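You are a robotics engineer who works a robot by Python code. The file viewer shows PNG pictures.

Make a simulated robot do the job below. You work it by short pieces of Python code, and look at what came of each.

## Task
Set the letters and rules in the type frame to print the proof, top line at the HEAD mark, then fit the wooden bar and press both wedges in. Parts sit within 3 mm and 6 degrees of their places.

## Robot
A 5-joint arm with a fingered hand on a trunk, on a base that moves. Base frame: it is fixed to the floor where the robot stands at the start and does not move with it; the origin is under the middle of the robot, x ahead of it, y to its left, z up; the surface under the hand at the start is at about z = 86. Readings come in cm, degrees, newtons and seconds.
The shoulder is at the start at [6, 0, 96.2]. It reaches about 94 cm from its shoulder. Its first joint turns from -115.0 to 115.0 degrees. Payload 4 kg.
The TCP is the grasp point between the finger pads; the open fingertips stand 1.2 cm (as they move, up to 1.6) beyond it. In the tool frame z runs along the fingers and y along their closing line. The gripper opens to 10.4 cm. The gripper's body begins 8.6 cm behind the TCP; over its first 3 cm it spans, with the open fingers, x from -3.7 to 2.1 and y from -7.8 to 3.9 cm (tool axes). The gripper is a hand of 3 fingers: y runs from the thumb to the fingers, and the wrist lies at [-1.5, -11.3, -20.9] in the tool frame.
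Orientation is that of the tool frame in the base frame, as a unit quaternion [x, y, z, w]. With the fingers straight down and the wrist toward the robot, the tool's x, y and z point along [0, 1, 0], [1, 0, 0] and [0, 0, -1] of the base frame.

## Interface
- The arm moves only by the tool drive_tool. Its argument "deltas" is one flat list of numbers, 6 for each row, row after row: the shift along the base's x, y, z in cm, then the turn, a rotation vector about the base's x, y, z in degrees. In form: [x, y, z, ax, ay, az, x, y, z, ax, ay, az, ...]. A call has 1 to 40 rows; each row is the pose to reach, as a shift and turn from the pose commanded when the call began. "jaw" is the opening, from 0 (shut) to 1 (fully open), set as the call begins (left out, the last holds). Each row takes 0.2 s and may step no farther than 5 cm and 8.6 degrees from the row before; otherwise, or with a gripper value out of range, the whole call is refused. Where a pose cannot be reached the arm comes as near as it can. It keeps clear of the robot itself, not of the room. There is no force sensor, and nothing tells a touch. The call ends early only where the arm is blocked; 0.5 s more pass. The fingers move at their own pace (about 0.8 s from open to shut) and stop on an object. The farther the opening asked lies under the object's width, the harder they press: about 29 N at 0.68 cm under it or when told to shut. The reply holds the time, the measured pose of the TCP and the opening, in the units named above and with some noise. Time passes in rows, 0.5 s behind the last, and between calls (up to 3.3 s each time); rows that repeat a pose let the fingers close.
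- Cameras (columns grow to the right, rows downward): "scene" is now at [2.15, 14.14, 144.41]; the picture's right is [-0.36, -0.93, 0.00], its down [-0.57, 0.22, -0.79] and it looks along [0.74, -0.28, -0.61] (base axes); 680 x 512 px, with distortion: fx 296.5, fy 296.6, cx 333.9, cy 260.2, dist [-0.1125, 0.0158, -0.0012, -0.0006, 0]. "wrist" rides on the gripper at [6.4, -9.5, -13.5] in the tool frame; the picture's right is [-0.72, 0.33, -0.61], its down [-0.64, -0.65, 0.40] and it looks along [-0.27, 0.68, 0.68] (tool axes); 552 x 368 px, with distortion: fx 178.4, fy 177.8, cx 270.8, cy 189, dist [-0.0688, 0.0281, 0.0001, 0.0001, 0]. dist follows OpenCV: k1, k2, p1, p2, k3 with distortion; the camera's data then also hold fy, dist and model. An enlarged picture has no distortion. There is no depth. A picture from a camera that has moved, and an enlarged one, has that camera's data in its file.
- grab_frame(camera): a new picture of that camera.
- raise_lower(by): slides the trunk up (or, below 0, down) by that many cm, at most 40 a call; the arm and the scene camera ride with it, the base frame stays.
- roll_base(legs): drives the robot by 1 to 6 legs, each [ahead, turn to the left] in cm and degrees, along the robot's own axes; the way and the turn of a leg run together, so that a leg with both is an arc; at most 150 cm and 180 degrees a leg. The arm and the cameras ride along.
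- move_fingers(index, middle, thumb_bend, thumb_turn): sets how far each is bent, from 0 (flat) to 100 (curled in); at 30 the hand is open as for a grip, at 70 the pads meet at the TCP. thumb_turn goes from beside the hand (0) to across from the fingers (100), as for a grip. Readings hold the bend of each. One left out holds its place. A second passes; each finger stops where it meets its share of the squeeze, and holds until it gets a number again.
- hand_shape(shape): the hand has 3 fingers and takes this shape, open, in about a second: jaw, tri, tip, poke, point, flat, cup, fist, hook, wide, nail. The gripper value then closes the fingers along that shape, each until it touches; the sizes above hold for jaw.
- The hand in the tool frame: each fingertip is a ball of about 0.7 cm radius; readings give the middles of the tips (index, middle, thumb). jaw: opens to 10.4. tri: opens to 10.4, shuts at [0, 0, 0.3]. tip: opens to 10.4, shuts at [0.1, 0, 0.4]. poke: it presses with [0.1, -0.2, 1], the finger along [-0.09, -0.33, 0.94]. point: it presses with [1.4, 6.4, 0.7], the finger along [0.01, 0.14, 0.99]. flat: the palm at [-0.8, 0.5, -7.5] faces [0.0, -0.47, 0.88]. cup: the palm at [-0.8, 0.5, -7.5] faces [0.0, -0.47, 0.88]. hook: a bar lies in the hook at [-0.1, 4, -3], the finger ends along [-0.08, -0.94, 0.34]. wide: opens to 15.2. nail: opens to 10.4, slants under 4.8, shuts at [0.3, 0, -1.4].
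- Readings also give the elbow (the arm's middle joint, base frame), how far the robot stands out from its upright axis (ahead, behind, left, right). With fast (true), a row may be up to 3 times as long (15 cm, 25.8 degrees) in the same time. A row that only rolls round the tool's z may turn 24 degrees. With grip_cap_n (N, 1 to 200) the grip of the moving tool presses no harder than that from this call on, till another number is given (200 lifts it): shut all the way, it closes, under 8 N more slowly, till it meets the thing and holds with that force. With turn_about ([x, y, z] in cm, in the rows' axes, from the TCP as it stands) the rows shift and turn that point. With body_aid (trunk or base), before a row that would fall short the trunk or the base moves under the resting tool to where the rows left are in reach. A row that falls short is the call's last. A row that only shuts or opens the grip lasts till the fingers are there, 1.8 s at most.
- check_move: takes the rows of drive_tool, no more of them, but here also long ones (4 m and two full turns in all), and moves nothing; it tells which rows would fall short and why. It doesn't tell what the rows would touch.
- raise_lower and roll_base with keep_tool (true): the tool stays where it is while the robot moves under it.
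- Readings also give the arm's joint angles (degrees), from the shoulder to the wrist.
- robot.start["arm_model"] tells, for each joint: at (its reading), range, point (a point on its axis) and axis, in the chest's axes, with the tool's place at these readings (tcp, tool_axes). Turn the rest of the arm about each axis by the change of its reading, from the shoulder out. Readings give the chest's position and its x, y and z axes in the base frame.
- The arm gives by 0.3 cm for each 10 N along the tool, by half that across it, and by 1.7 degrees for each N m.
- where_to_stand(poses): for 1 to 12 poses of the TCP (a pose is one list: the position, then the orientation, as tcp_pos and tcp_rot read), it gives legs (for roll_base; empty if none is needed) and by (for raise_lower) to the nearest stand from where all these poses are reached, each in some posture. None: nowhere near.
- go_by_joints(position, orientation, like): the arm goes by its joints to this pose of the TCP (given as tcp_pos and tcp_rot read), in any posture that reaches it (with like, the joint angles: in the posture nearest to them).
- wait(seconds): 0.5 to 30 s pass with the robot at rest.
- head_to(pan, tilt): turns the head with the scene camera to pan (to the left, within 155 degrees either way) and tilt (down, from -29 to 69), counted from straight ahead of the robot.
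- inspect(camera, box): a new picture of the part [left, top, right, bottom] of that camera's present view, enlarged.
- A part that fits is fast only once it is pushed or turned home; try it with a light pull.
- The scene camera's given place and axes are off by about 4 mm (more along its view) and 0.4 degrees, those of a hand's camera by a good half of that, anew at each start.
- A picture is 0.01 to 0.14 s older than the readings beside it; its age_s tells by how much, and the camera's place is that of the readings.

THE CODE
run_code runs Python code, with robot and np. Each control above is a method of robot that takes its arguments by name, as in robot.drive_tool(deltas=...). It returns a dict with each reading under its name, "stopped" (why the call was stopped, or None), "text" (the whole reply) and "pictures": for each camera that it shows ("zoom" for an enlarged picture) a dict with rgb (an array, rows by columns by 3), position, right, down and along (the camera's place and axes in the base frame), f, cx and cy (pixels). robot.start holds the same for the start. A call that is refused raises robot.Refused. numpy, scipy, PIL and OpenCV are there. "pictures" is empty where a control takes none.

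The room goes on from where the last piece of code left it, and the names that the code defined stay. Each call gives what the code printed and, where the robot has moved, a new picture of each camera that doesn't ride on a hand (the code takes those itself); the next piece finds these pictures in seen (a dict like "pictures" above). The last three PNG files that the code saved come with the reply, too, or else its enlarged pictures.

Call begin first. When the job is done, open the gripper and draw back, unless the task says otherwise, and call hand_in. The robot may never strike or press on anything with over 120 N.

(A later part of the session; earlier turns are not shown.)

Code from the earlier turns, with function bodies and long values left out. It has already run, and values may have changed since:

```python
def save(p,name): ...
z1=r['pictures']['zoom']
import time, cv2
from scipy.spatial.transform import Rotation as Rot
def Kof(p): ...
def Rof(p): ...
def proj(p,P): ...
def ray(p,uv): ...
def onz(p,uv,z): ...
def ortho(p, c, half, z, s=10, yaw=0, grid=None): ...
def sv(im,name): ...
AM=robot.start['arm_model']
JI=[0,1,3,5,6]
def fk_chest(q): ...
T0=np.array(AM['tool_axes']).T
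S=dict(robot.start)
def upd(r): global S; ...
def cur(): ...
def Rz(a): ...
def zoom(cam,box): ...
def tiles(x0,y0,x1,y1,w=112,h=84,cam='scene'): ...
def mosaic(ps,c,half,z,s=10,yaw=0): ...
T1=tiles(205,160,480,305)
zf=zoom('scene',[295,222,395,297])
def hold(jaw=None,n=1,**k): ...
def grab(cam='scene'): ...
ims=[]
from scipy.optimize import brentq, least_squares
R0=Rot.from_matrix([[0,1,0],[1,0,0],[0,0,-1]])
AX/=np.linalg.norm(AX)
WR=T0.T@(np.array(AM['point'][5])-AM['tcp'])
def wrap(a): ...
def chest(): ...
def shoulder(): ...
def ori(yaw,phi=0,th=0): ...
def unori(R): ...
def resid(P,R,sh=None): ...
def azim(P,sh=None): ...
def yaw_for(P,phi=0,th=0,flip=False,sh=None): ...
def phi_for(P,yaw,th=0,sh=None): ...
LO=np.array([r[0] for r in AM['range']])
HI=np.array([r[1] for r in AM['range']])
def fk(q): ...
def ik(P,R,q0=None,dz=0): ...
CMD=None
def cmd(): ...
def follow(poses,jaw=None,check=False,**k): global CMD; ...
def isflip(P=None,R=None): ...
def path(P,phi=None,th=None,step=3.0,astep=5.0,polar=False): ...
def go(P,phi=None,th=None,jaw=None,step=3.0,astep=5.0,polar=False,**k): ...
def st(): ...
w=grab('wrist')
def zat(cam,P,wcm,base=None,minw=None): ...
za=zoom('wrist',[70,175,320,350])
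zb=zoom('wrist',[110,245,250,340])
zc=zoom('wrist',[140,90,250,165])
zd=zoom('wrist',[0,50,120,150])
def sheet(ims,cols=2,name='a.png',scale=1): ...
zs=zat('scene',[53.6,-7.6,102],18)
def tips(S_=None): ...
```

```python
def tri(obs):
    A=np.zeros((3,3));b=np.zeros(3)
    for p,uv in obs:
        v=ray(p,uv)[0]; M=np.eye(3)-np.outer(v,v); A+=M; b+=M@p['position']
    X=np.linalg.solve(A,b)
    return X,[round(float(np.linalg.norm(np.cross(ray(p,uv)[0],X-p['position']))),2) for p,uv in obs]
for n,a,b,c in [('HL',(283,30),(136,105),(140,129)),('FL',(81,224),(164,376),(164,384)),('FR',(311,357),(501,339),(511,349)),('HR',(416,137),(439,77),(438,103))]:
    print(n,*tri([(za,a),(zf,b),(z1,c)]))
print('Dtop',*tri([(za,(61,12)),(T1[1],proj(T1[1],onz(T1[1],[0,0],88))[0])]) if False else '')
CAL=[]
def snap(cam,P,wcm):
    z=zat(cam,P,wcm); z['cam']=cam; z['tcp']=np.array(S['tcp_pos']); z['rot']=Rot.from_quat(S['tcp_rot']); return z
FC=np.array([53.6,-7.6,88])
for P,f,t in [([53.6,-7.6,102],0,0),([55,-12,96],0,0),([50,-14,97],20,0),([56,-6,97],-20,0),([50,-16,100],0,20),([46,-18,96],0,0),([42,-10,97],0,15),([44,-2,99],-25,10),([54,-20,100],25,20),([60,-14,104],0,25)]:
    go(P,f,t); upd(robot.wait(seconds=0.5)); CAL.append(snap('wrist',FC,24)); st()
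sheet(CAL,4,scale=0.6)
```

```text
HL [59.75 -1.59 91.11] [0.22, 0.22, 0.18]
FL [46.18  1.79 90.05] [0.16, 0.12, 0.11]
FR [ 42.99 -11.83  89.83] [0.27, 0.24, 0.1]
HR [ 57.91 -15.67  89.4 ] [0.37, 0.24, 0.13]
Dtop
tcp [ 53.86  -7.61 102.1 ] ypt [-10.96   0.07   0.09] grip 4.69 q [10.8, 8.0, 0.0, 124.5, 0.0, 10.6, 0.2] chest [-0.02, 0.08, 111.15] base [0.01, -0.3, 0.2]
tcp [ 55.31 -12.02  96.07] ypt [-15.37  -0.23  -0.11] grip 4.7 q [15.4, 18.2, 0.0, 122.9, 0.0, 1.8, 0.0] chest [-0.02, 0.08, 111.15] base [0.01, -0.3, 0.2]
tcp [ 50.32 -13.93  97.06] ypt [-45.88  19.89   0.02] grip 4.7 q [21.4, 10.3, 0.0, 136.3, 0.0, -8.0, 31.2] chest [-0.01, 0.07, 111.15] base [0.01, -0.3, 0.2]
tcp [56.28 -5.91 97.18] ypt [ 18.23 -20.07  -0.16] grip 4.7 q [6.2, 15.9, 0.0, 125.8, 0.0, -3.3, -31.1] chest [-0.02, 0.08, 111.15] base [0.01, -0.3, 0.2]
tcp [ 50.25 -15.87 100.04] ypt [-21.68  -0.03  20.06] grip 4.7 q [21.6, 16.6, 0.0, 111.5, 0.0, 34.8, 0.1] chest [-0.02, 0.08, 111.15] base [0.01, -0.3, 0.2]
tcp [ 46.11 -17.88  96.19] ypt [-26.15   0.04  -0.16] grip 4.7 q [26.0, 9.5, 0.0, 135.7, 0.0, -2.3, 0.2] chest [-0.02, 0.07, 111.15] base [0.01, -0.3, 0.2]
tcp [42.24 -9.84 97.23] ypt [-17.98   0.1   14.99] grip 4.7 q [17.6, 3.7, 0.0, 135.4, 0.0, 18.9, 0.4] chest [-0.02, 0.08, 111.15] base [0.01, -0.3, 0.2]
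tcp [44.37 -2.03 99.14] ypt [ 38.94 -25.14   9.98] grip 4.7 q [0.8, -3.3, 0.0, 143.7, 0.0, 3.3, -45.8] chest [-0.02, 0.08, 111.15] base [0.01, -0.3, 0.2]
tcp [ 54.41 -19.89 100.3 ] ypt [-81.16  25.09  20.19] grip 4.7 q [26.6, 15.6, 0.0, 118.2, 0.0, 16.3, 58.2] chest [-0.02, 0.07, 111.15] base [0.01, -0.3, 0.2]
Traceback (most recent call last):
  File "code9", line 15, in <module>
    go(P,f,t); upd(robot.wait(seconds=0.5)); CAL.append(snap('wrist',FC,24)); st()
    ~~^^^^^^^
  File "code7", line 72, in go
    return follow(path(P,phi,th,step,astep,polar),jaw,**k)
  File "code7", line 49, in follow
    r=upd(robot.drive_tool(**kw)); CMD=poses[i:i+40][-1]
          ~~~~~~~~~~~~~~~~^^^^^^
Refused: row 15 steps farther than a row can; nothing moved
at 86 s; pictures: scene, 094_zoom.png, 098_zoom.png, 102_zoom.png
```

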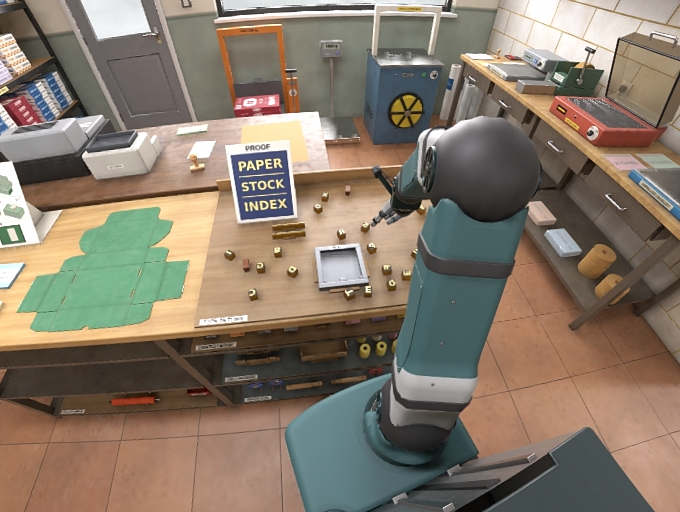

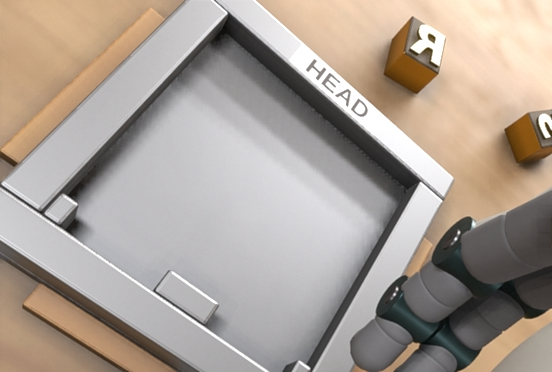

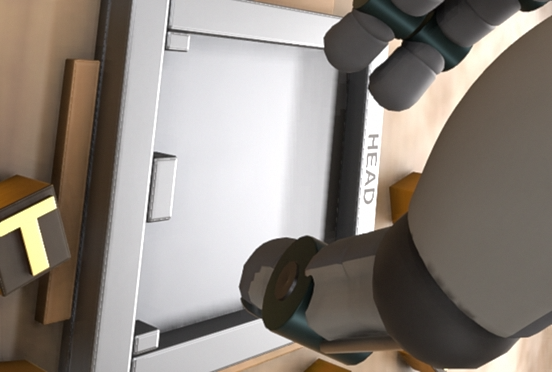

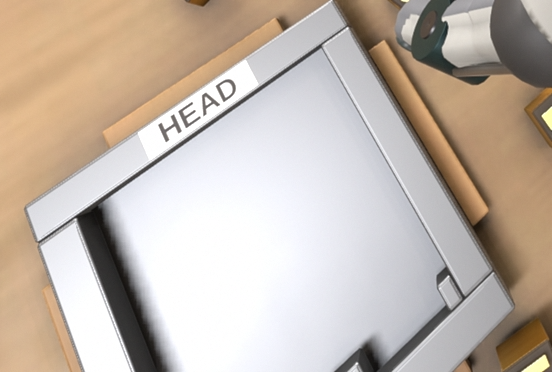

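```python
_path=path
def path(P,phi=None,th=None,step=3.0,astep=5.0,polar=False):
    for k in range(8):
        out=_path(P,phi,th,step,astep,polar); L=[cmd()]+out
        a=max(np.degrees((L[i+1][1]*L[i][1].inv()).magnitude()) for i in range(len(out)))
        d=max(np.linalg.norm(L[i+1][0]-L[i][0]) for i in range(len(out)))
        if a<8.3 and d<4.9: return out
        astep*=0.75; step*=0.75
    raise RuntimeError('path')
go([56,-14,102],10,10); upd(robot.wait(seconds=0.5)); CAL.append(snap('wrist',FC,26))
go([60,-16,100],0,0); upd(robot.wait(seconds=0.5)); CAL.append(snap('wrist',FC,26))
sheet(CAL[:6],3,'a.png'); sheet(CAL[6:],3,'b.png')
```

```text
at 91 s; pictures: scene, a.png, b.png
```

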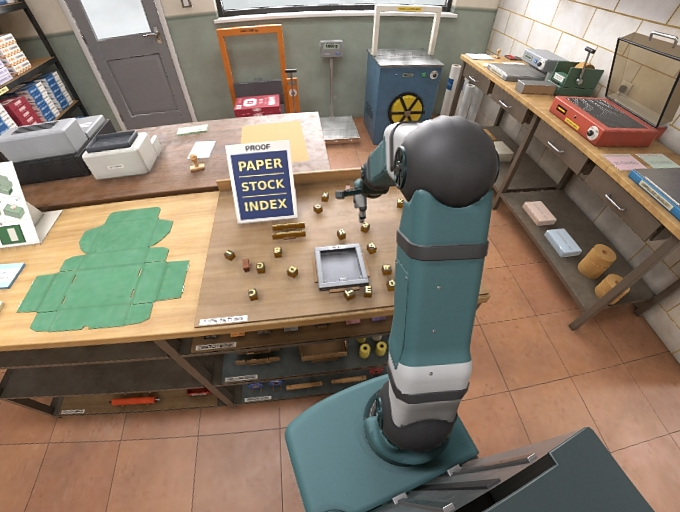

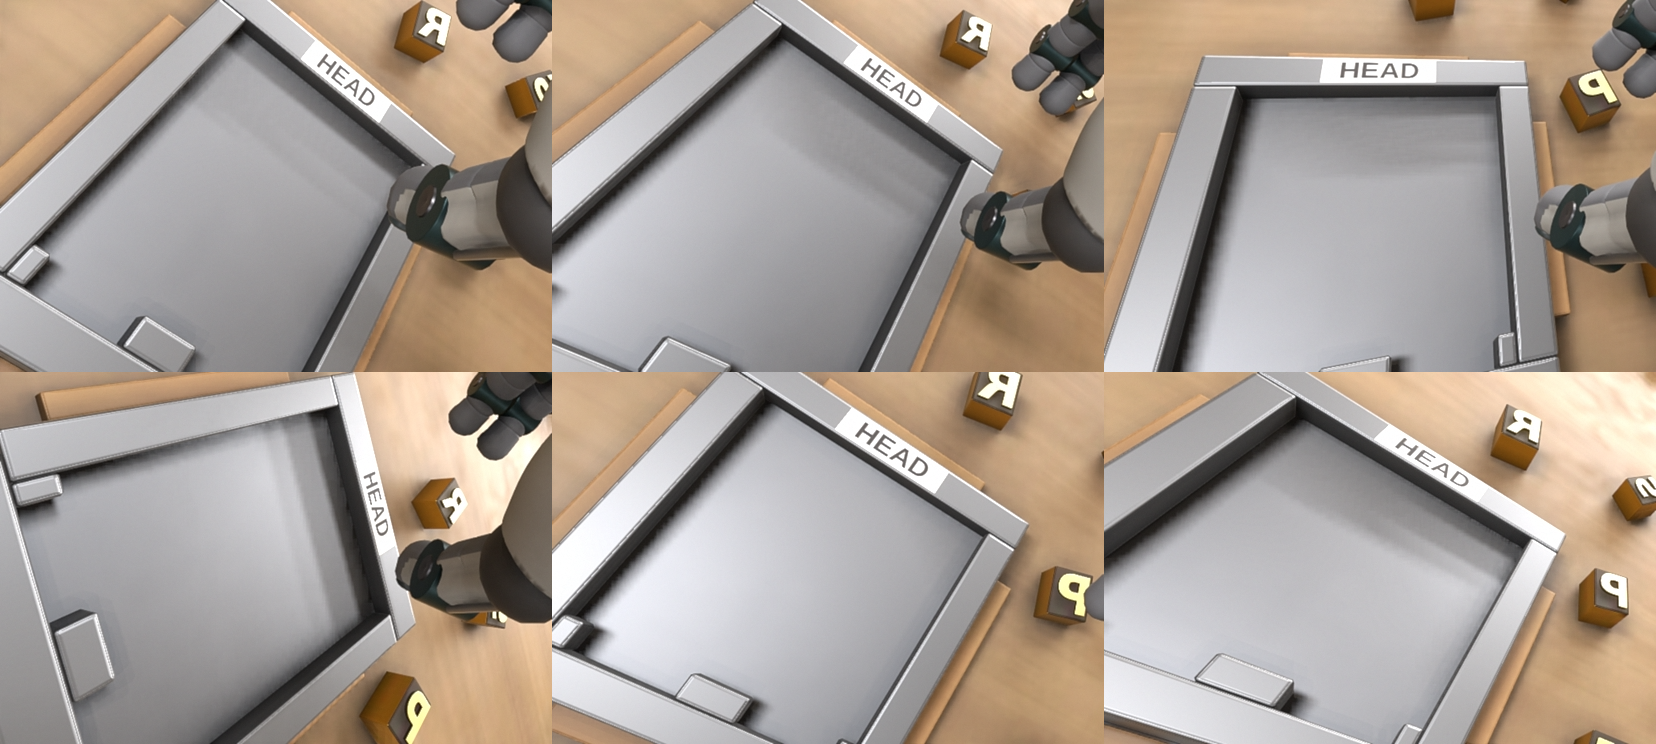

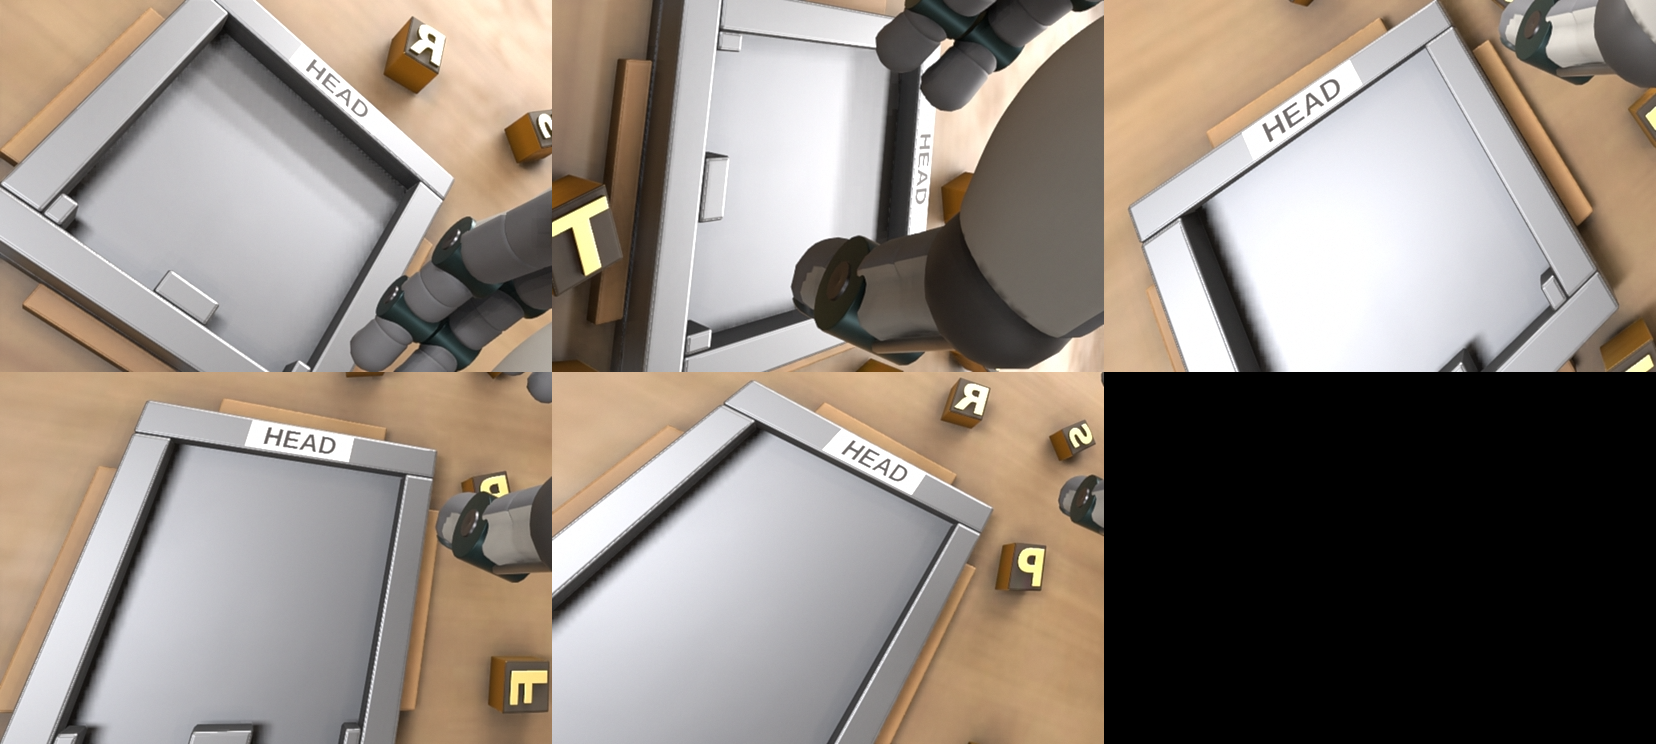

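```python
OB={'HLi':{0:(245,20),1:(229,23),2:(133,87),3:(337,35),4:(212,19),5:(192,25),6:(226,19),8:(77,218),9:(171,66),10:(204,49)},
'HRi':{1:(420,160),2:(395,87),3:(389,242),4:(437,162),5:(426,167),6:(417,181),8:(322,46),9:(405,105),10:(405,151)},
'HR':{0:(455,157),1:(450,153),2:(421,62),3:(414,252),4:(476,152),5:(461,167),6:(454,180),8:(333,1),9:(436,79),10:(440,136)},
'HL':{2:(98,57),8:(25,208),9:(147,30),10:(201,9)}}
for k,v in OB.items(): print(k,*tri([(CAL[i],uv) for i,uv in v.items()]))
print(onz(zf,[(136,105),(439,77)],88.3),onz(z1,[(140,129),(438,103)],88.3))
for c in CAL: print(c['rot'].inv().apply(c['position']-c['tcp']), c['position'],c['f'],c['age_s'])
```

```text
HLi [59.33 -2.65 89.22] [0.13, 0.14, 0.07, 0.29, 0.11, 0.13, 0.03, 0.2, 0.13, 0.08]
HRi [ 56.66 -13.55  89.29] [0.11, 0.11, 0.22, 0.17, 0.13, 0.2, 0.07, 0.06, 0.05]
HR [ 57.84 -15.43  89.2 ] [0.18, 0.18, 0.05, 0.21, 0.23, 0.13, 0.22, 0.13, 0.11, 0.07]
HL [61.22 -1.52 89.23] [0.12, 0.15, 0.09, 0.11]
[[ 62.42  -2.48  88.3 ]
 [ 59.01 -16.41  88.3 ]] [[ 62.51  -2.43  88.3 ]
 [ 59.12 -16.42  88.3 ]]
[  6.32  -9.54 -13.48] [ 45.71   0.39 115.6 ] 591.2 0.091
[  6.35  -9.68 -13.57] [ 47.65  -3.27 109.6 ] 441.6 0.107
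[  6.22  -9.6  -13.72] [ 44.49  -6.22 112.08] 496.9 0.105
[  6.4   -9.63 -13.41] [ 43.78   1.14 107.55] 456.4 0.102
[  6.37  -9.56 -13.49] [ 48.56  -8.33 115.99] 561.2 0.117
[  6.36  -9.29 -13.5 ] [ 40.54  -8.07 109.67] 461.3 0.099
[  6.32  -9.52 -13.6 ] [ 38.78  -2.1  112.84] 638.3 0.114
[  6.47  -9.56 -13.5 ] [ 31.19   3.02 109.93] 722.3 0.095
[  6.25  -9.52 -13.58] [ 52.63 -15.87 117.47] 515.9 0.091
[  6.37  -9.48 -13.55] [ 52.82  -6.83 117.87] 510.2 0.106
[  6.27  -9.52 -13.53] [ 53.07  -7.07 113.73] 366.4 0.088
at 91 s; pictures: none, as the robot has not moved
```

```python
def adj(p,x):
    # x: shift (camera axes, cm), rot (camera axes, deg)
    q=dict(p); R=Rof(p); U,_,Vt=np.linalg.svd(R); R=U@Vt
    q['position']=np.array(p['position'])+np.array(x[:3])@R
    R2=Rot.from_rotvec(np.radians(x[3:6])).as_matrix().T@R
    q['right'],q['down'],q['along']=R2; return q
keys=list(OB); X0=np.array([tri([(CAL[i],uv) for i,uv in OB[k].items()])[0] for k in keys])
def ba(OB,X0):
    keys=list(OB); n=len(CAL)
    def f(x):
        he=x[:6]; X=x[6:6+3*len(keys)].reshape(-1,3); e=x[6+3*len(keys):].reshape(n,6); r=[he[:3]/0.25,he[3:]/0.25,(e[:,:3]/0.07).ravel(),(e[:,3:]/0.1).ravel()]
        cams=[adj(CAL[i],he+e[i]) for i in range(n)]
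        for j,k in enumerate(keys):
            for i,uv in OB[k].items(): r.append((proj(cams[i],X[j])-uv)/1.2)
        return np.concatenate(r)
    s=least_squares(f,np.r_[np.zeros(6),X0.ravel(),np.zeros(6*n)]); C=np.linalg.inv(s.jac.T@s.jac)
    print('he',s.x[:6],'sd',np.sqrt(np.diag(C))[:9],'cost',2*s.cost,len(s.fun)-len(s.x))
    return s.x[:6],s.x[6:6+3*len(keys)].reshape(-1,3),s.x[6+3*len(keys):].reshape(n,6)
HE,X,E=ba(OB,X0); print(X); print(E)
d=X[0]-X[1]; print(np.linalg.norm(d),np.degrees(np.arctan2(-d[0],d[1]))); d=X[3]-X[2]; print(np.linalg.norm(d),np.degrees(np.arctan2(-d[0],d[1])))
YF=-13.7; c=(X[0]+X[1])/2-Rz(YF).apply([6,0,0])
sheet([ortho(adj(CAL[i],HE+E[i]),c,(9,9),X[:,2].mean(),s=30,yaw=YF) for i in (0,4,6,8,9,10)],3)
```

```text
he [-0.    0.08  0.45  0.21 -0.06  0.1 ] sd [0.13 0.11 0.15 0.17 0.21 0.18 0.14 0.08 0.19] cost 52.571908855910344 54
[[ 59.54  -2.81  88.94]
 [ 56.87 -13.71  88.99]
 [ 58.06 -15.57  88.92]
 [ 61.42  -1.69  88.89]]
[[-0.01 -0.03  0.01  0.04 -0.01  0.  ]
 [ 0.02 -0.01  0.08  0.03  0.03 -0.03]
 [-0.02 -0.03  0.03  0.03 -0.    0.02]
 [ 0.04 -0.04 -0.02  0.03  0.03  0.  ]
 [-0.01  0.04 -0.02 -0.04 -0.02  0.02]
 [ 0.01  0.03  0.03 -0.01  0.04 -0.06]
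 [ 0.03  0.04 -0.02 -0.05 -0.01  0.08]
 [ 0.   -0.    0.   -0.   -0.   -0.  ]
 [ 0.   -0.02  0.05  0.05  0.03 -0.01]
 [-0.03  0.01 -0.04 -0.01 -0.05 -0.01]
 [-0.04  0.02 -0.07 -0.03 -0.07 -0.01]]
11.215596079848003 -13.7551990579483
14.28140614305715 -13.61837445424957
at 91 s; pictures: a.png
```

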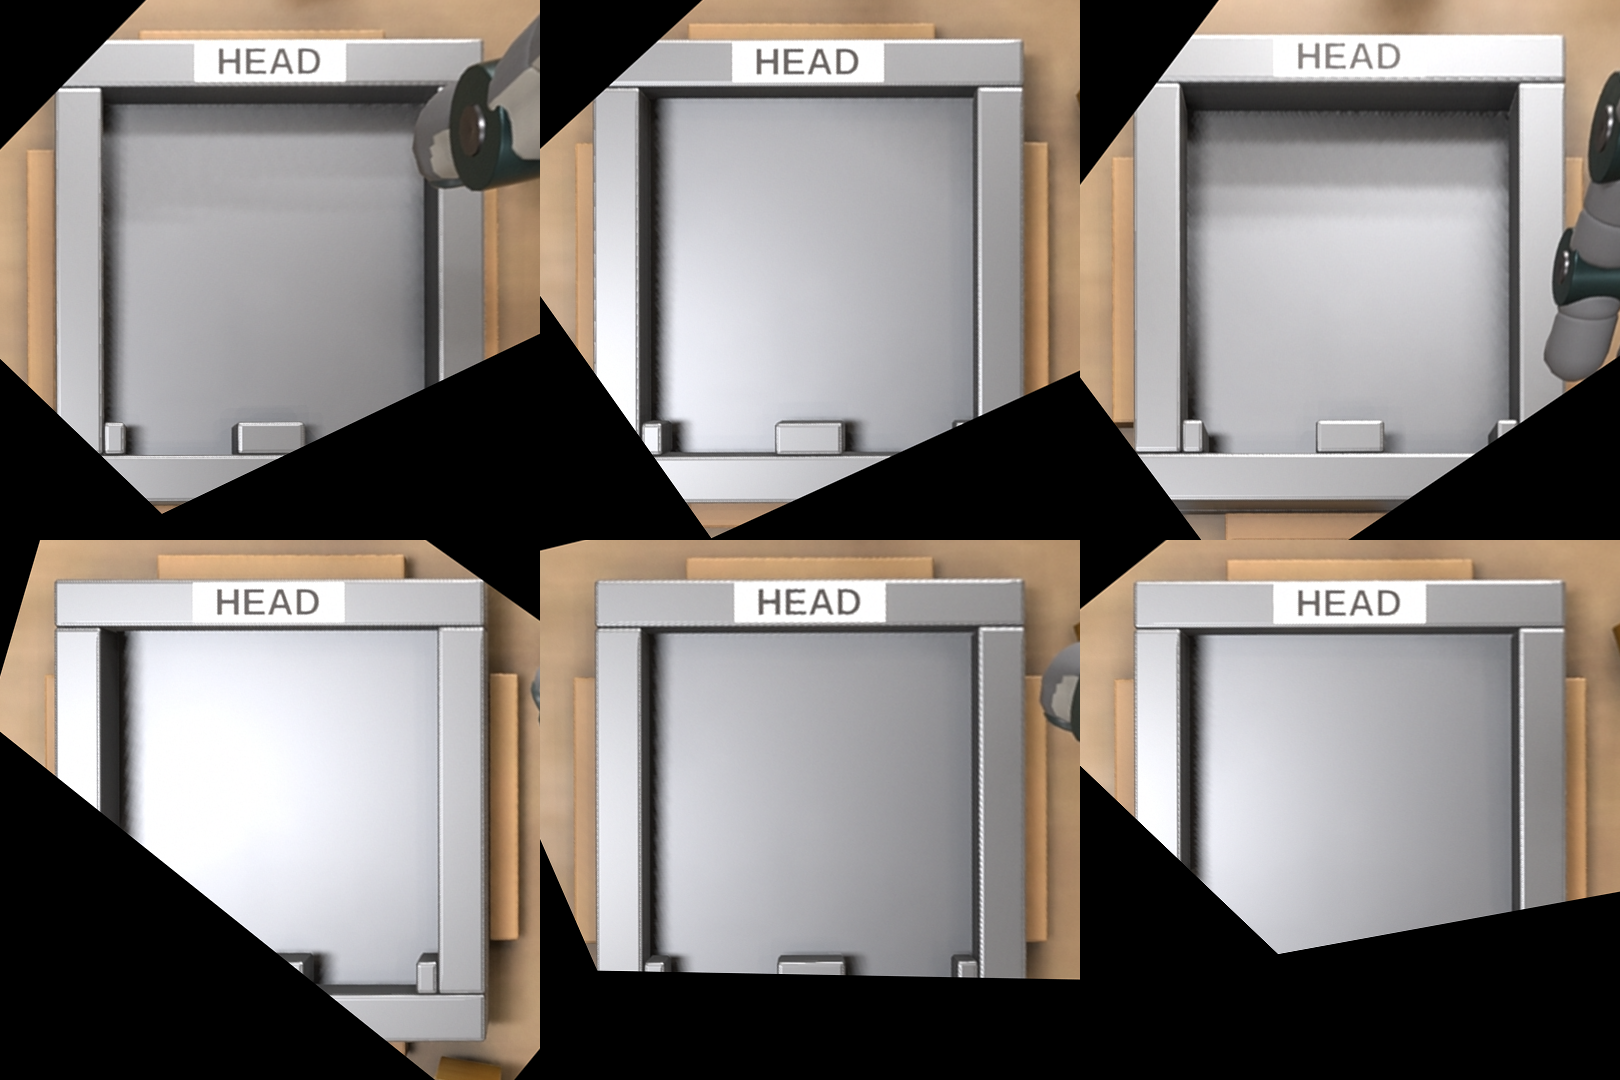

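```python
def wz(P,wcm,minw=None):
    z=zat('wrist',P,wcm,minw=minw); q=adj(z,HE); q['raw']=z; q['cam']='wrist'; q['tcp']=np.array(S['tcp_pos']); q['rot']=Rot.from_quat(S['tcp_rot']); return q
def m2w(px,py,z=88.2):  # pixel of first mosaic -> world at z=88.2 -> re-intersect
    a=(540-py)/18;b=(756-px)/18; P=np.array([63,-10,88.2])+Rz(-15).apply([a,b,0]); o=T1[0]['position']
    return o+(P-o)*(z-o[2])/(88.2-o[2])
L0={'X':(728,105,-12),'O':(670,222,35),'K':(1222,222,165),'A':(1347,300,-145),'S':(948,428,-30),'R':(793,475,12),'P1':(1338,480,-25),'P2':(952,603,20),'I':(136,570,50),'D':(498,728,145),'N':(1202,675,30),'E1':(1104,816,-90),'E2':(880,900,172),'C':(292,857,12),'T':(782,905,-150),'B':(414,580,180),'G':(323,684,0),'F':(1007,769,-90),'Q':(1009,872,180)}
L={k:np.r_[m2w(v[0],v[1],89.5)[:2],v[2]-15] for k,v in L0.items()}
for k,v in L.items(): print(k,v)
go([L['R'][0],L['R'][1],96],0,0)
ims=[wz([*L['R'][:2],88.5],6),wz([*L['S'][:2],88.5],6),wz([*L['P2'][:2],88.5],6)]
upd(robot.hand_shape(shape='nail')); hold(0.3,3); ims.append(wz(cur()[0]+[0,0,1.5],12)); print(S['fingertips'])
hold(0.1,3); ims.append(wz(cur()[0]+[0,0,1.5],7))
upd(robot.hand_shape(shape='tip')); hold(0.3,3); ims.append(wz(cur()[0],12))
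for p in ims[3:]: print(proj(p,tips()))
sheet(ims,3)
```

```text
X [ 85.14 -14.2  -27.  ]
O [79.79 -9.5  20.  ]
K [ 72.01 -38.56 150.  ]
A [  66.13  -44.04 -160.  ]
S [ 65.02 -21.23 -45.  ]
R [ 64.74 -12.4   -3.  ]
P1 [ 56.78 -41.03 -40.  ]
P2 [ 55.75 -18.97   5.  ]
I [69.   23.53 35.  ]
D [ 55.58   6.7  130.  ]
N [ 48.44 -31.12  15.  ]
E1 [  42.39  -23.97 -105.  ]
E2 [ 41.13 -10.99 157.  ]
C [51.69 19.37 -3.  ]
T [  42.25   -5.76 -165.  ]
B [ 64.55   9.03 165.  ]
G [ 60.36  15.29 -15.  ]
F [  46.24  -19.52 -105.  ]
Q [ 40.79 -18.18 165.  ]
[[0.26, 2.26, -1.45], [-0.94, -0.38, -4.7], [0.19, -2.39, -1.44]]
[[256.13 140.76]
 [415.81 181.18]
 [186.88 300.1 ]]
[[251.34 123.64]
 [477.3  180.83]
 [153.34 349.12]]
[[298.5  117.69]
 [467.84 160.54]
 [225.07 286.66]]
at 100 s; pictures: scene, a.png
```

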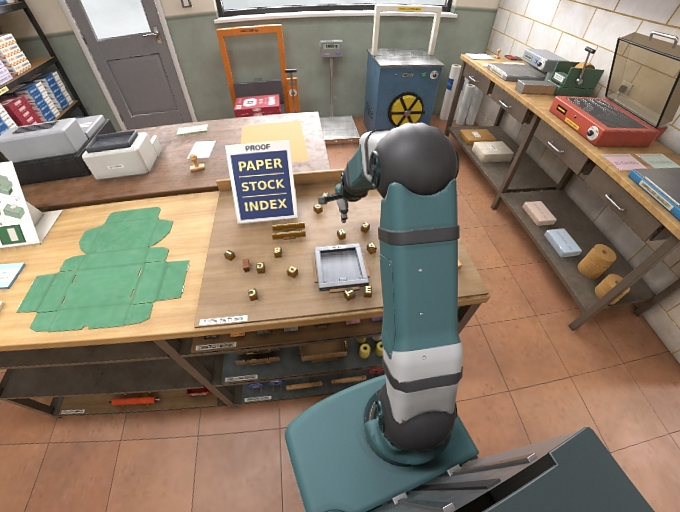

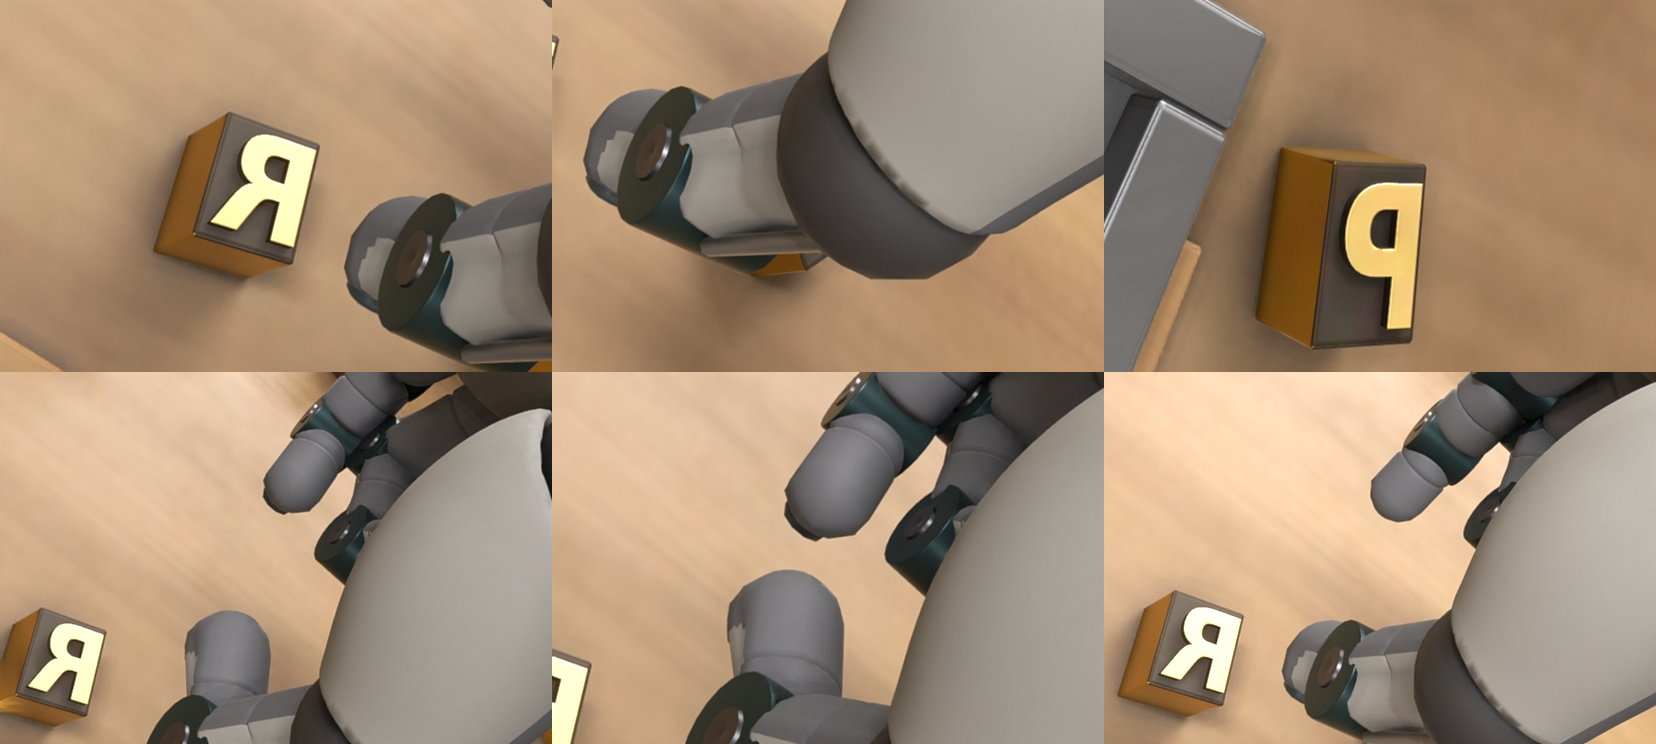

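```python
from scipy.ndimage import map_coordinates, gaussian_filter
def feat(p):
    if 'lab' not in p:
        lab=cv2.cvtColor(np.ascontiguousarray(p['rgb']),cv2.COLOR_RGB2LAB).astype(np.float32); lab[...,0]*=0.6
        p['lab']=cv2.GaussianBlur(lab,(0,0),0.8)
    return p['lab']
def samp(im,uv):
    sh=uv.shape[:-1]; u=uv.reshape(-1,2).astype(np.float32); n=len(u); m=-(-n//1000)*1000
    u=np.vstack([u,np.zeros((m-n,2),np.float32)]).reshape(-1,1000,2)
    o=cv2.remap(im,u[...,0],u[...,1],cv2.INTER_LINEAR,borderMode=cv2.BORDER_REPLICATE)
    return o.reshape((m,)+im.shape[2:])[:n].reshape(sh+im.shape[2:])
# box: local x = letter's up direction (size d), y = left (size w), z from -h (foot) to 0 (top)
def boxedges(dims,camloc):
    d,w,h=dims; E=[]
    vx=[s for s in (1,-1) if s*camloc[0]>d/2]; vy=[s for s in (1,-1) if s*camloc[1]>w/2]
    for s in (1,-1):
        E.append(((s*d/2,-w/2,0),(s*d/2,w/2,0),'t' if s not in vx else 'i'))
        E.append(((-d/2,s*w/2,0),(d/2,s*w/2,0),'t' if s not in vy else 'i'))
    for s in vx: E.append(((s*d/2,-w/2,-h),(s*d/2,w/2,-h),'b'))
    for s in vy: E.append(((-d/2,s*w/2,-h),(d/2,s*w/2,-h),'b'))
    for sx in (1,-1):
        for sy in (1,-1):
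            if (sx in vx)!=(sy in vy): E.append(((sx*d/2,sy*w/2,0),(sx*d/2,sy*w/2,-h),'v'))
    return E
def edgepts(dims,camloc,n=14):
    # unit coords so that dims may vary
    U=[];D=[];T=[]
    for a,b,t in boxedges(dims,camloc):
        a=np.array(a)/dims;b=np.array(b)/dims; m=max(6,int(n*np.linalg.norm((b-a)*dims)/2.3)); m=min(m,40)
        for s in np.linspace(0.1,0.9,m): U.append(a+(b-a)*s); D.append(b-a); T.append(t)
    return np.array(U),np.array(D),np.array(T)
def glyphmask(p):
    if 'gm' not in p:
        f=p['rgb'].astype(float); p['gm']=cv2.dilate(((f[...,0]>225)&(f[...,1]>190)&(f[...,1]>f[...,0]*0.86)).astype(np.float32),np.ones((3,3)))
    return p['gm']
def search(p,Pw,Dw,win,mask=None):
    uv=proj(p,Pw); t=proj(p,Pw+0.01*Dw)-uv; t/=np.linalg.norm(t,axis=1,keepdims=True)+1e-12; nr=np.c_[-t[:,1],t[:,0]]
    s=np.arange(-win-1,win+1.01,0.5); G=uv[:,None]+s[None,:,None]*nr[:,None]
    F=sum(samp(feat(p),G+k*t[:,None]) for k in (-1.5,0,1.5))/3
    g=np.linalg.norm(F[:,2:]-F[:,:-2],axis=2); s=s[1:-1]
    if mask is not None: g=g*(1-np.clip(samp(mask,G[:,1:-1])*2,0,1))
    sc=np.minimum(g,25)+0.15*g; sc=sc*np.exp(-0.5*(s/(win*1.0))**2)
    i=np.clip(sc.argmax(1),1,len(s)-2); k=np.arange(len(uv)); a,b,c=g[k,i-1],g[k,i],g[k,i+1]
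    den=a-2*b+c; off=s[i]+np.clip(np.where(den<-1e-6,0.5*(a-c)/np.where(den<-1e-6,den,-1),0),-1,1)*0.5
    H,W=p['rgb'].shape[:2]; ok=(uv[:,0]>3)&(uv[:,0]<W-4)&(uv[:,1]>3)&(uv[:,1]<H-4)&(b>2.0)&(b>=a)&(b>=c)
    return uv+off[:,None]*nr,nr,ok,b
def pxcm(p,P): return p['f']/np.dot(np.array(P)-p['position'],p['along'])
def fitbox(ps,x0,model,wins=(0.35,0.2,0.12,0.08),prior=None,use='tibv',gm=True,occ=None):
    # model(x)->(centre of top, Rot, dims)
    x=np.array(x0,float)
    for wn in wins:
        c,R,dims=model(x); obs=[]; tot=0
        for p in ps:
            U,D,T=edgepts(np.array(dims),R.inv().apply(p['position']-c)); k=np.isin(T,list(use)); U,D=U[k],D[k]
            Pw=c+R.apply(U*dims); sc=pxcm(p,c)
            uv,nr,ok,g=search(p,Pw,R.apply(D),max(1.5,wn*sc),glyphmask(p) if gm else None)
            if occ is not None: ok&=~occ(p,Pw)
            obs.append((p,U[ok],uv[ok],nr[ok],sc)); tot+=len(U)
        def f(x):
            c,R,dims=model(x)
            r=[((proj(p,c+R.apply(U*dims))-uv)*nr).sum(1)/sc/0.025 for p,U,uv,nr,sc in obs if len(U)]
            return np.concatenate(r+([prior(x)] if prior else []))
        s=least_squares(f,x,loss='cauchy',f_scale=max(1,wn/0.1)); x=s.x
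    return x,float((np.abs(s.fun)<2).sum()/tot)
def drawbox(p,c,R,dims,col=(0,255,0),im=None,k=1):
    im=(cv2.resize(p['rgb'],None,fx=k,fy=k,interpolation=cv2.INTER_CUBIC) if im is None else im)
    for a,b,t in boxedges(dims,R.inv().apply(p['position']-c)):
        uv=(proj(p,c+R.apply([a,b]))+.5)*k-.5; cv2.line(im,tuple((uv[0]*16).astype(int).tolist()),tuple((uv[1]*16).astype(int).tolist()),col,1,cv2.LINE_AA,4)
    return im
CW=[adj(CAL[i],HE+E[i]) for i in range(len(CAL))]
pR,pP=ims[0],ims[2]
print(tri([(pR,(195,234)),(CW[6],(413,55)),(CW[0],(424,38)),(CW[10],(398,42))]))
print(tri([(pR,(154,250)),(CW[6],(385,75)),(CW[10],(390,45)),(CW[5],(386,86))]))
print(onz(pR,[(230,113),(319,147),(293,263),(195,234)],89.5))
```

```text
(array([ 62.79, -11.04,  89.95]), [0.45, 0.22, 0.29, 0.14])
(array([ 63.28, -11.01,  87.07]), [0.19, 0.16, 0.13, 0.1])
[[ 65.46 -10.62  89.5 ]
 [ 65.53 -12.71  89.5 ]
 [ 63.14 -12.84  89.5 ]
 [ 63.03 -10.74  89.5 ]]
at 100 s; pictures: none, as the robot has not moved
```

```python
def crop(p,P,wcm=6,size=300):
    uv=proj(p,np.array(P,float)); k=size/(wcm*pxcm(p,P)); M=np.array([[k,0,size/2-k*uv[0]],[0,k,size/2-k*uv[1]]])
    q={a:p[a] for a in ('position','right','down','along')}; q['f']=p['f']*k; q['cx']=p['cx']*k+M[0,2]; q['cy']=p['cy']*k+M[1,2]
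    q['rgb']=cv2.warpAffine(np.ascontiguousarray(p['rgb']),M,(size,size),flags=cv2.INTER_CUBIC); return q
mod=lambda x:(np.array(x[:3]),Rz(x[3]),np.array(x[4:7]))
ps=[pR,ims[3],ims[5]]+[CW[i] for i in (0,1,5,6,10)]
x,q=fitbox(ps,[64.3,-11.7,89.4,-2,2.4,2.1,2.4],mod,wins=(0.4,0.3,0.2,0.12,0.08,0.08)); print(x,q)
xR=x
sheet([drawbox(crop(p,x[:3]-[0,0,1]),*mod(x)) for p in ps],4)
```

```text
[ 64.37 -11.86  89.28   2.63   2.53   2.     1.96] 0.41262135922330095
at 100 s; pictures: a.png
```

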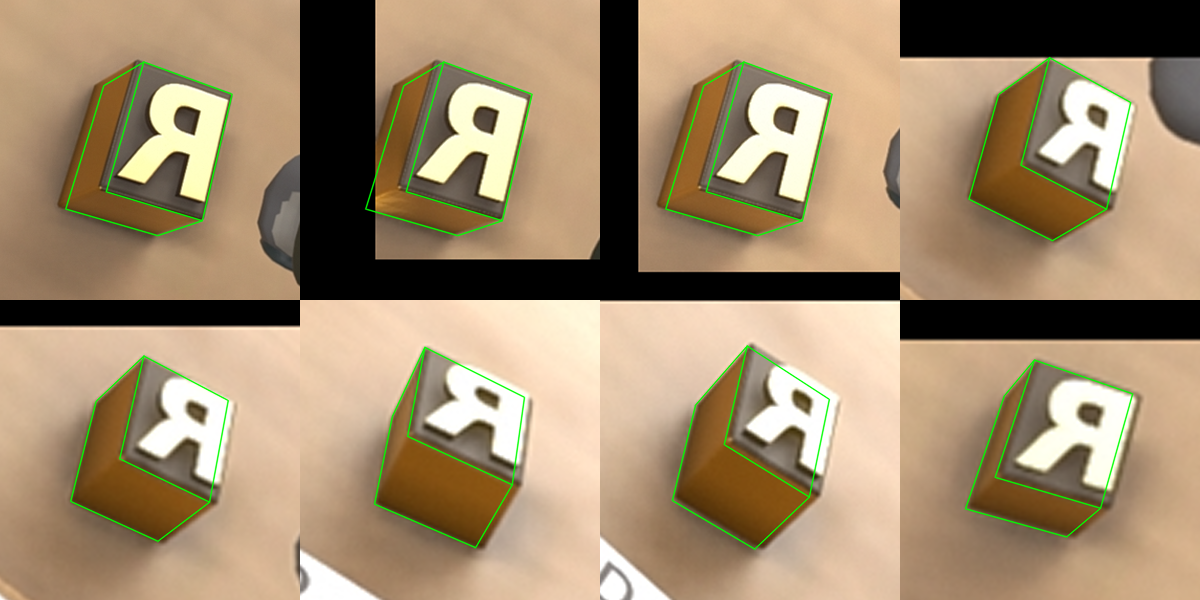

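```python
def ratio(p):
    if 'rt' not in p:
        f=cv2.GaussianBlur(p['rgb'].astype(np.float32),(0,0),0.7); p['rt']=(f[...,2]+3)/(f[...,0]+3)
    return p['rt']
cs=[crop(pR,xR[:3]-[0,0,1],4.5,450),crop(pP,[*L['P2'][:2],88.3],4.5,450),crop(CW[6],xR[:3]-[0,0,1],4.5,450),crop(zf,[*L['T'][:2],88.3],5,450)]
sheet([c['rgb'] for c in cs]+[cv2.applyColorMap((np.clip(ratio(c),0,1)*255).astype(np.uint8),cv2.COLORMAP_TURBO)[...,::-1] for c in cs],4)
```

```text
at 100 s; pictures: a.png
```

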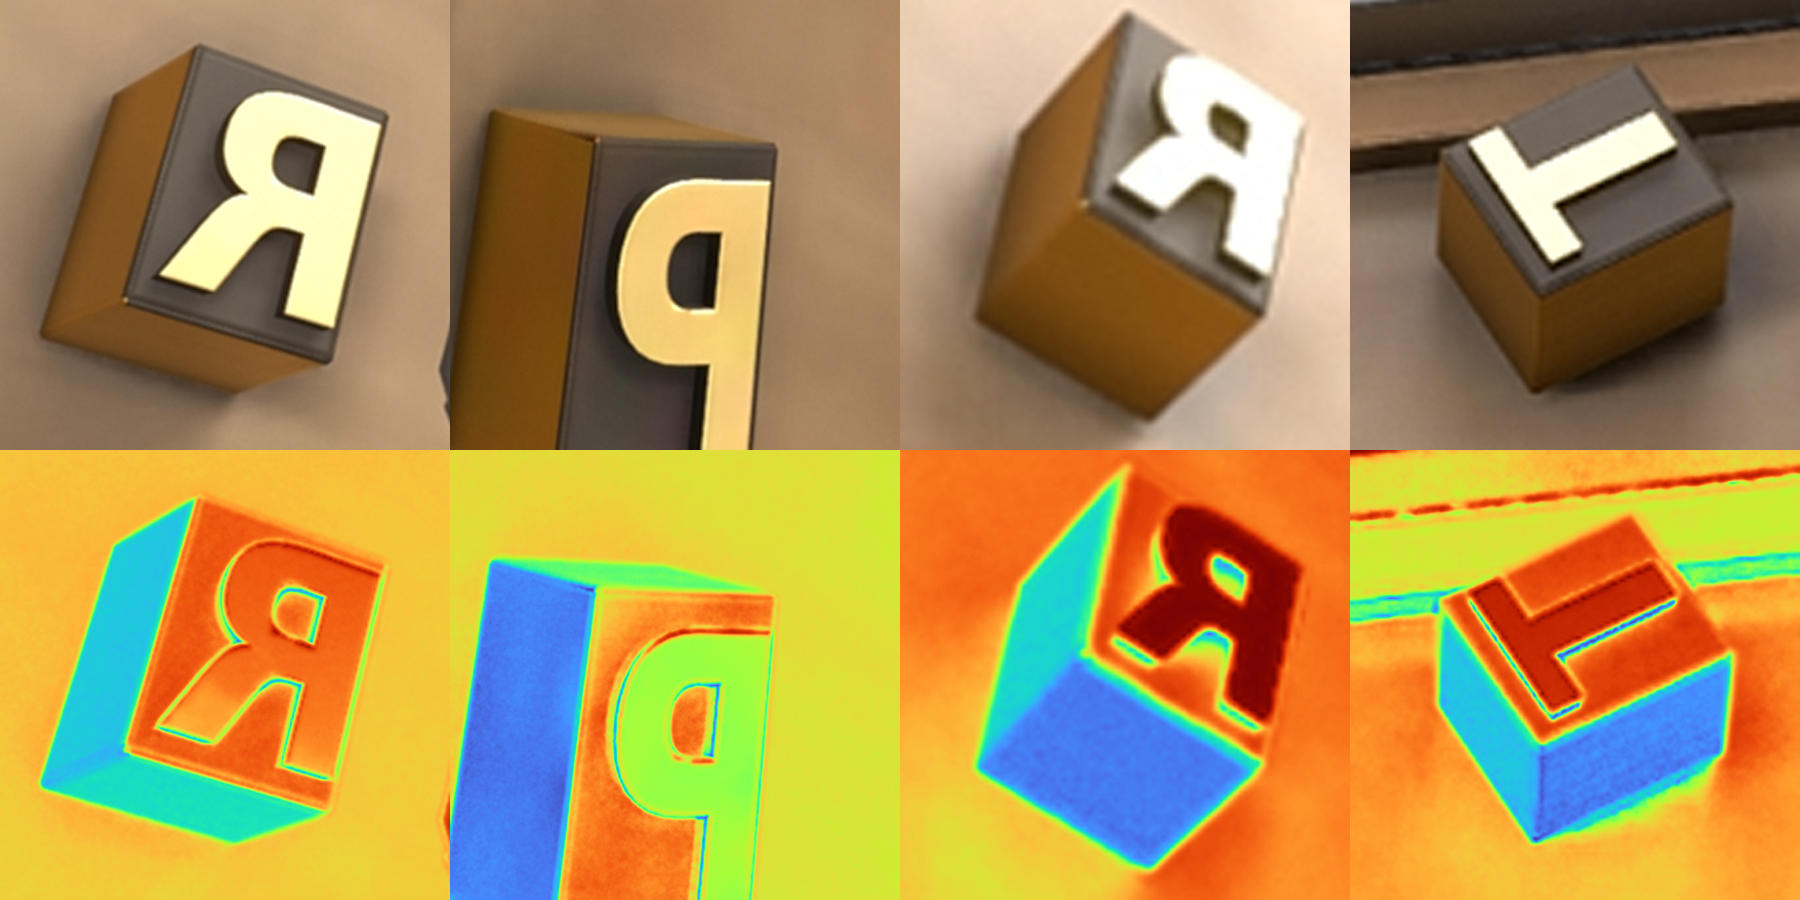

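```python
def feats(p):
    if 'ft' not in p:
        f=cv2.GaussianBlur(p['rgb'].astype(np.float32),(0,0),0.8)
        p['ft']=np.dstack([f[...,2]-0.6*f[...,0],f[...,0]*0.7+f[...,1]*0.3,f[...,1]])
    return p['ft']
def edgepts(dims,camloc,n=14):
    U=[];D=[];T=[];I=[]
    for a,b,t in boxedges(dims,camloc):
        a=np.array(a)/dims;b=np.array(b)/dims; m=min(40,max(6,int(n*np.linalg.norm((b-a)*dims)/2.3)))
        mid=(a+b)/2
        if t=='t': ins=-np.array([mid[0],mid[1],0])
        elif t=='i': ins=np.array([0,0,-1.])
        elif t=='b': ins=np.array([0,0,1.])
        else:
            ins=np.array([0,-a[1],0]) if np.sign(a[0])*camloc[0]>dims[0]/2 else np.array([-a[0],0,0])
        for s in np.linspace(0.1,0.9,m): U.append(a+(b-a)*s); D.append(b-a); T.append(t); I.append(ins)
    return np.array(U),np.array(D),np.array(T),np.array(I)
def search(p,Pw,Dw,Iw,T,win):
    uv=proj(p,Pw); t=proj(p,Pw+0.01*Dw)-uv; t/=np.linalg.norm(t,axis=1,keepdims=True)+1e-12; nr=np.c_[-t[:,1],t[:,0]]
    nr*=-np.sign(((proj(p,Pw+0.01*Iw)-uv)*nr).sum(1)+1e-12)[:,None]
    win=np.ceil(win*2)/2; s=np.arange(-win-1,win+1.01,0.5); G=uv[:,None]+s[None,:,None]*nr[:,None]
    F3=sum(samp(feats(p),G+k*t[:,None]) for k in (-1.5,0,1.5))/3
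    F=np.where((T=='t')[:,None],F3[...,1],F3[...,0])
    g=F[:,2:]-F[:,:-2]; s=s[1:-1]
    sc=np.minimum(g,12)+0.2*g; sc=sc*np.exp(-0.5*(s/(win*1.2))**2)
    i=np.clip(sc.argmax(1),1,len(s)-2); k=np.arange(len(uv))
    for _ in range(2): i=np.clip(i+(g[k,i+1]>g[k,i])*1-((g[k,i-1]>g[k,i])&(g[k,i+1]<=g[k,i]))*1,1,len(s)-2)
    a,b,c=g[k,i-1],g[k,i],g[k,i+1]
    den=a-2*b+c; off=s[i]+np.clip(np.where(den<-1e-6,0.5*(a-c)/np.where(den<-1e-6,den,-1),0),-1,1)*0.5
    e=uv+off[:,None]*nr; Fi=samp(feats(p),e-2.5*nr); Fo=samp(feats(p),e+2.5*nr)
    H,W=p['rgb'].shape[:2]; ok=(uv[:,0]>3)&(uv[:,0]<W-4)&(uv[:,1]>3)&(uv[:,1]<H-4)&(b>2.5)&(b>=a)&(b>=c)
    gl=lambda F:(F[:,2]>0.9*F[:,1])&(F[:,1]>215)|((F[:,2]>0.86*F[:,1])&(F[:,1]>235))
    ok&=np.where(T=='t',~gl(Fo)&~gl(Fi)&(Fo[:,1]-Fi[:,1]>15)&(Fi[:,0]>-5),Fi[:,0]<-8)
    return e,nr,ok,b
def getobs(p,c,R,dims,wn,use='tibv',occ=None):
    U,D,T,I=edgepts(np.array(dims),R.inv().apply(p['position']-c)); k=np.isin(T,list(use)); U,D,T,I=U[k],D[k],T[k],I[k]
    Pw=c+R.apply(U*dims); sc=pxcm(p,c)
    uv,nr,ok,g=search(p,Pw,R.apply(D),R.apply(I),T,max(1.5,wn*sc))
    if occ is not None: ok&=~occ(p,Pw)
    return U[ok],uv[ok],nr[ok],sc,len(U),T[ok]
def fitbox(ps,x0,model,wins=(0.35,0.2,0.12,0.08),prior=None,use='tibv',occ=None,full=False):
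    x=np.array(x0,float)
    for wn in wins:
        c,R,dims=model(x); obs=[(p,)+getobs(p,c,R,dims,wn,use,occ) for p in ps]; tot=sum(o[5] for o in obs)
        if sum(len(o[1]) for o in obs)<8: return x,0.0
        def f(x):
            c,R,dims=model(x)
            r=[((proj(p,c+R.apply(U*dims))-uv)*nr).sum(1)/sc/0.025 for p,U,uv,nr,sc,_,_ in obs if len(U)]
            return np.concatenate(r+([prior(x)] if prior else []))
        s=least_squares(f,x,loss='cauchy',f_scale=max(1,wn/0.1)); x=s.x
    n=sum(len(o[1]) for o in obs)
    return x,float((np.abs(s.fun[:n])<2).sum()/tot)
mod1=lambda x:(np.array([x[0],x[1],89.2]),Rz(x[2]),np.array(x[3:6]))
out=[]
for p in ps:
    x,q=fitbox([p],[64.4,-11.8,0,2.5,2.2,2.1],mod1,wins=(0.4,0.3,0.2,0.12,0.08,0.08)); print(x,q); out.append(drawbox(crop(p,[*x[:2],88.3]),*mod1(x)))
x,q=fitbox([pP],[*(onz(pP,[(277,253)],89.2)[0][:2]),5,2.5,2.2,2.1],mod1,wins=(0.4,0.3,0.2,0.12,0.08,0.08)); print(x,q);out.append(drawbox(crop(pP,[*x[:2],88.3]),*mod1(x)))
sheet(out,5)
```

```text
[ 64.41 -11.82   2.78   2.51   2.17   2.07] 0.9166666666666666
[ 64.4  -11.79   2.93   2.5    2.14   2.05] 0.75
[ 64.4  -11.79   2.86   2.5    2.14   2.06] 0.8703703703703703
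[ 64.46 -11.95   3.01   2.47   2.12   2.05] 0.7428571428571429
[ 64.47 -11.98   3.09   2.48   2.13   2.05] 0.7619047619047619
[ 64.53 -11.95   3.88   2.46   2.12   2.04] 0.6470588235294118
[ 64.61 -12.03   3.11   2.48   2.14   2.05] 0.7222222222222222
[ 64.48 -11.98   3.39   2.5    2.13   2.09] 0.6952380952380952
[ 55.2  -18.44   3.96   2.53   2.17   2.04] 0.8425925925925926
at 100 s; pictures: a.png
```

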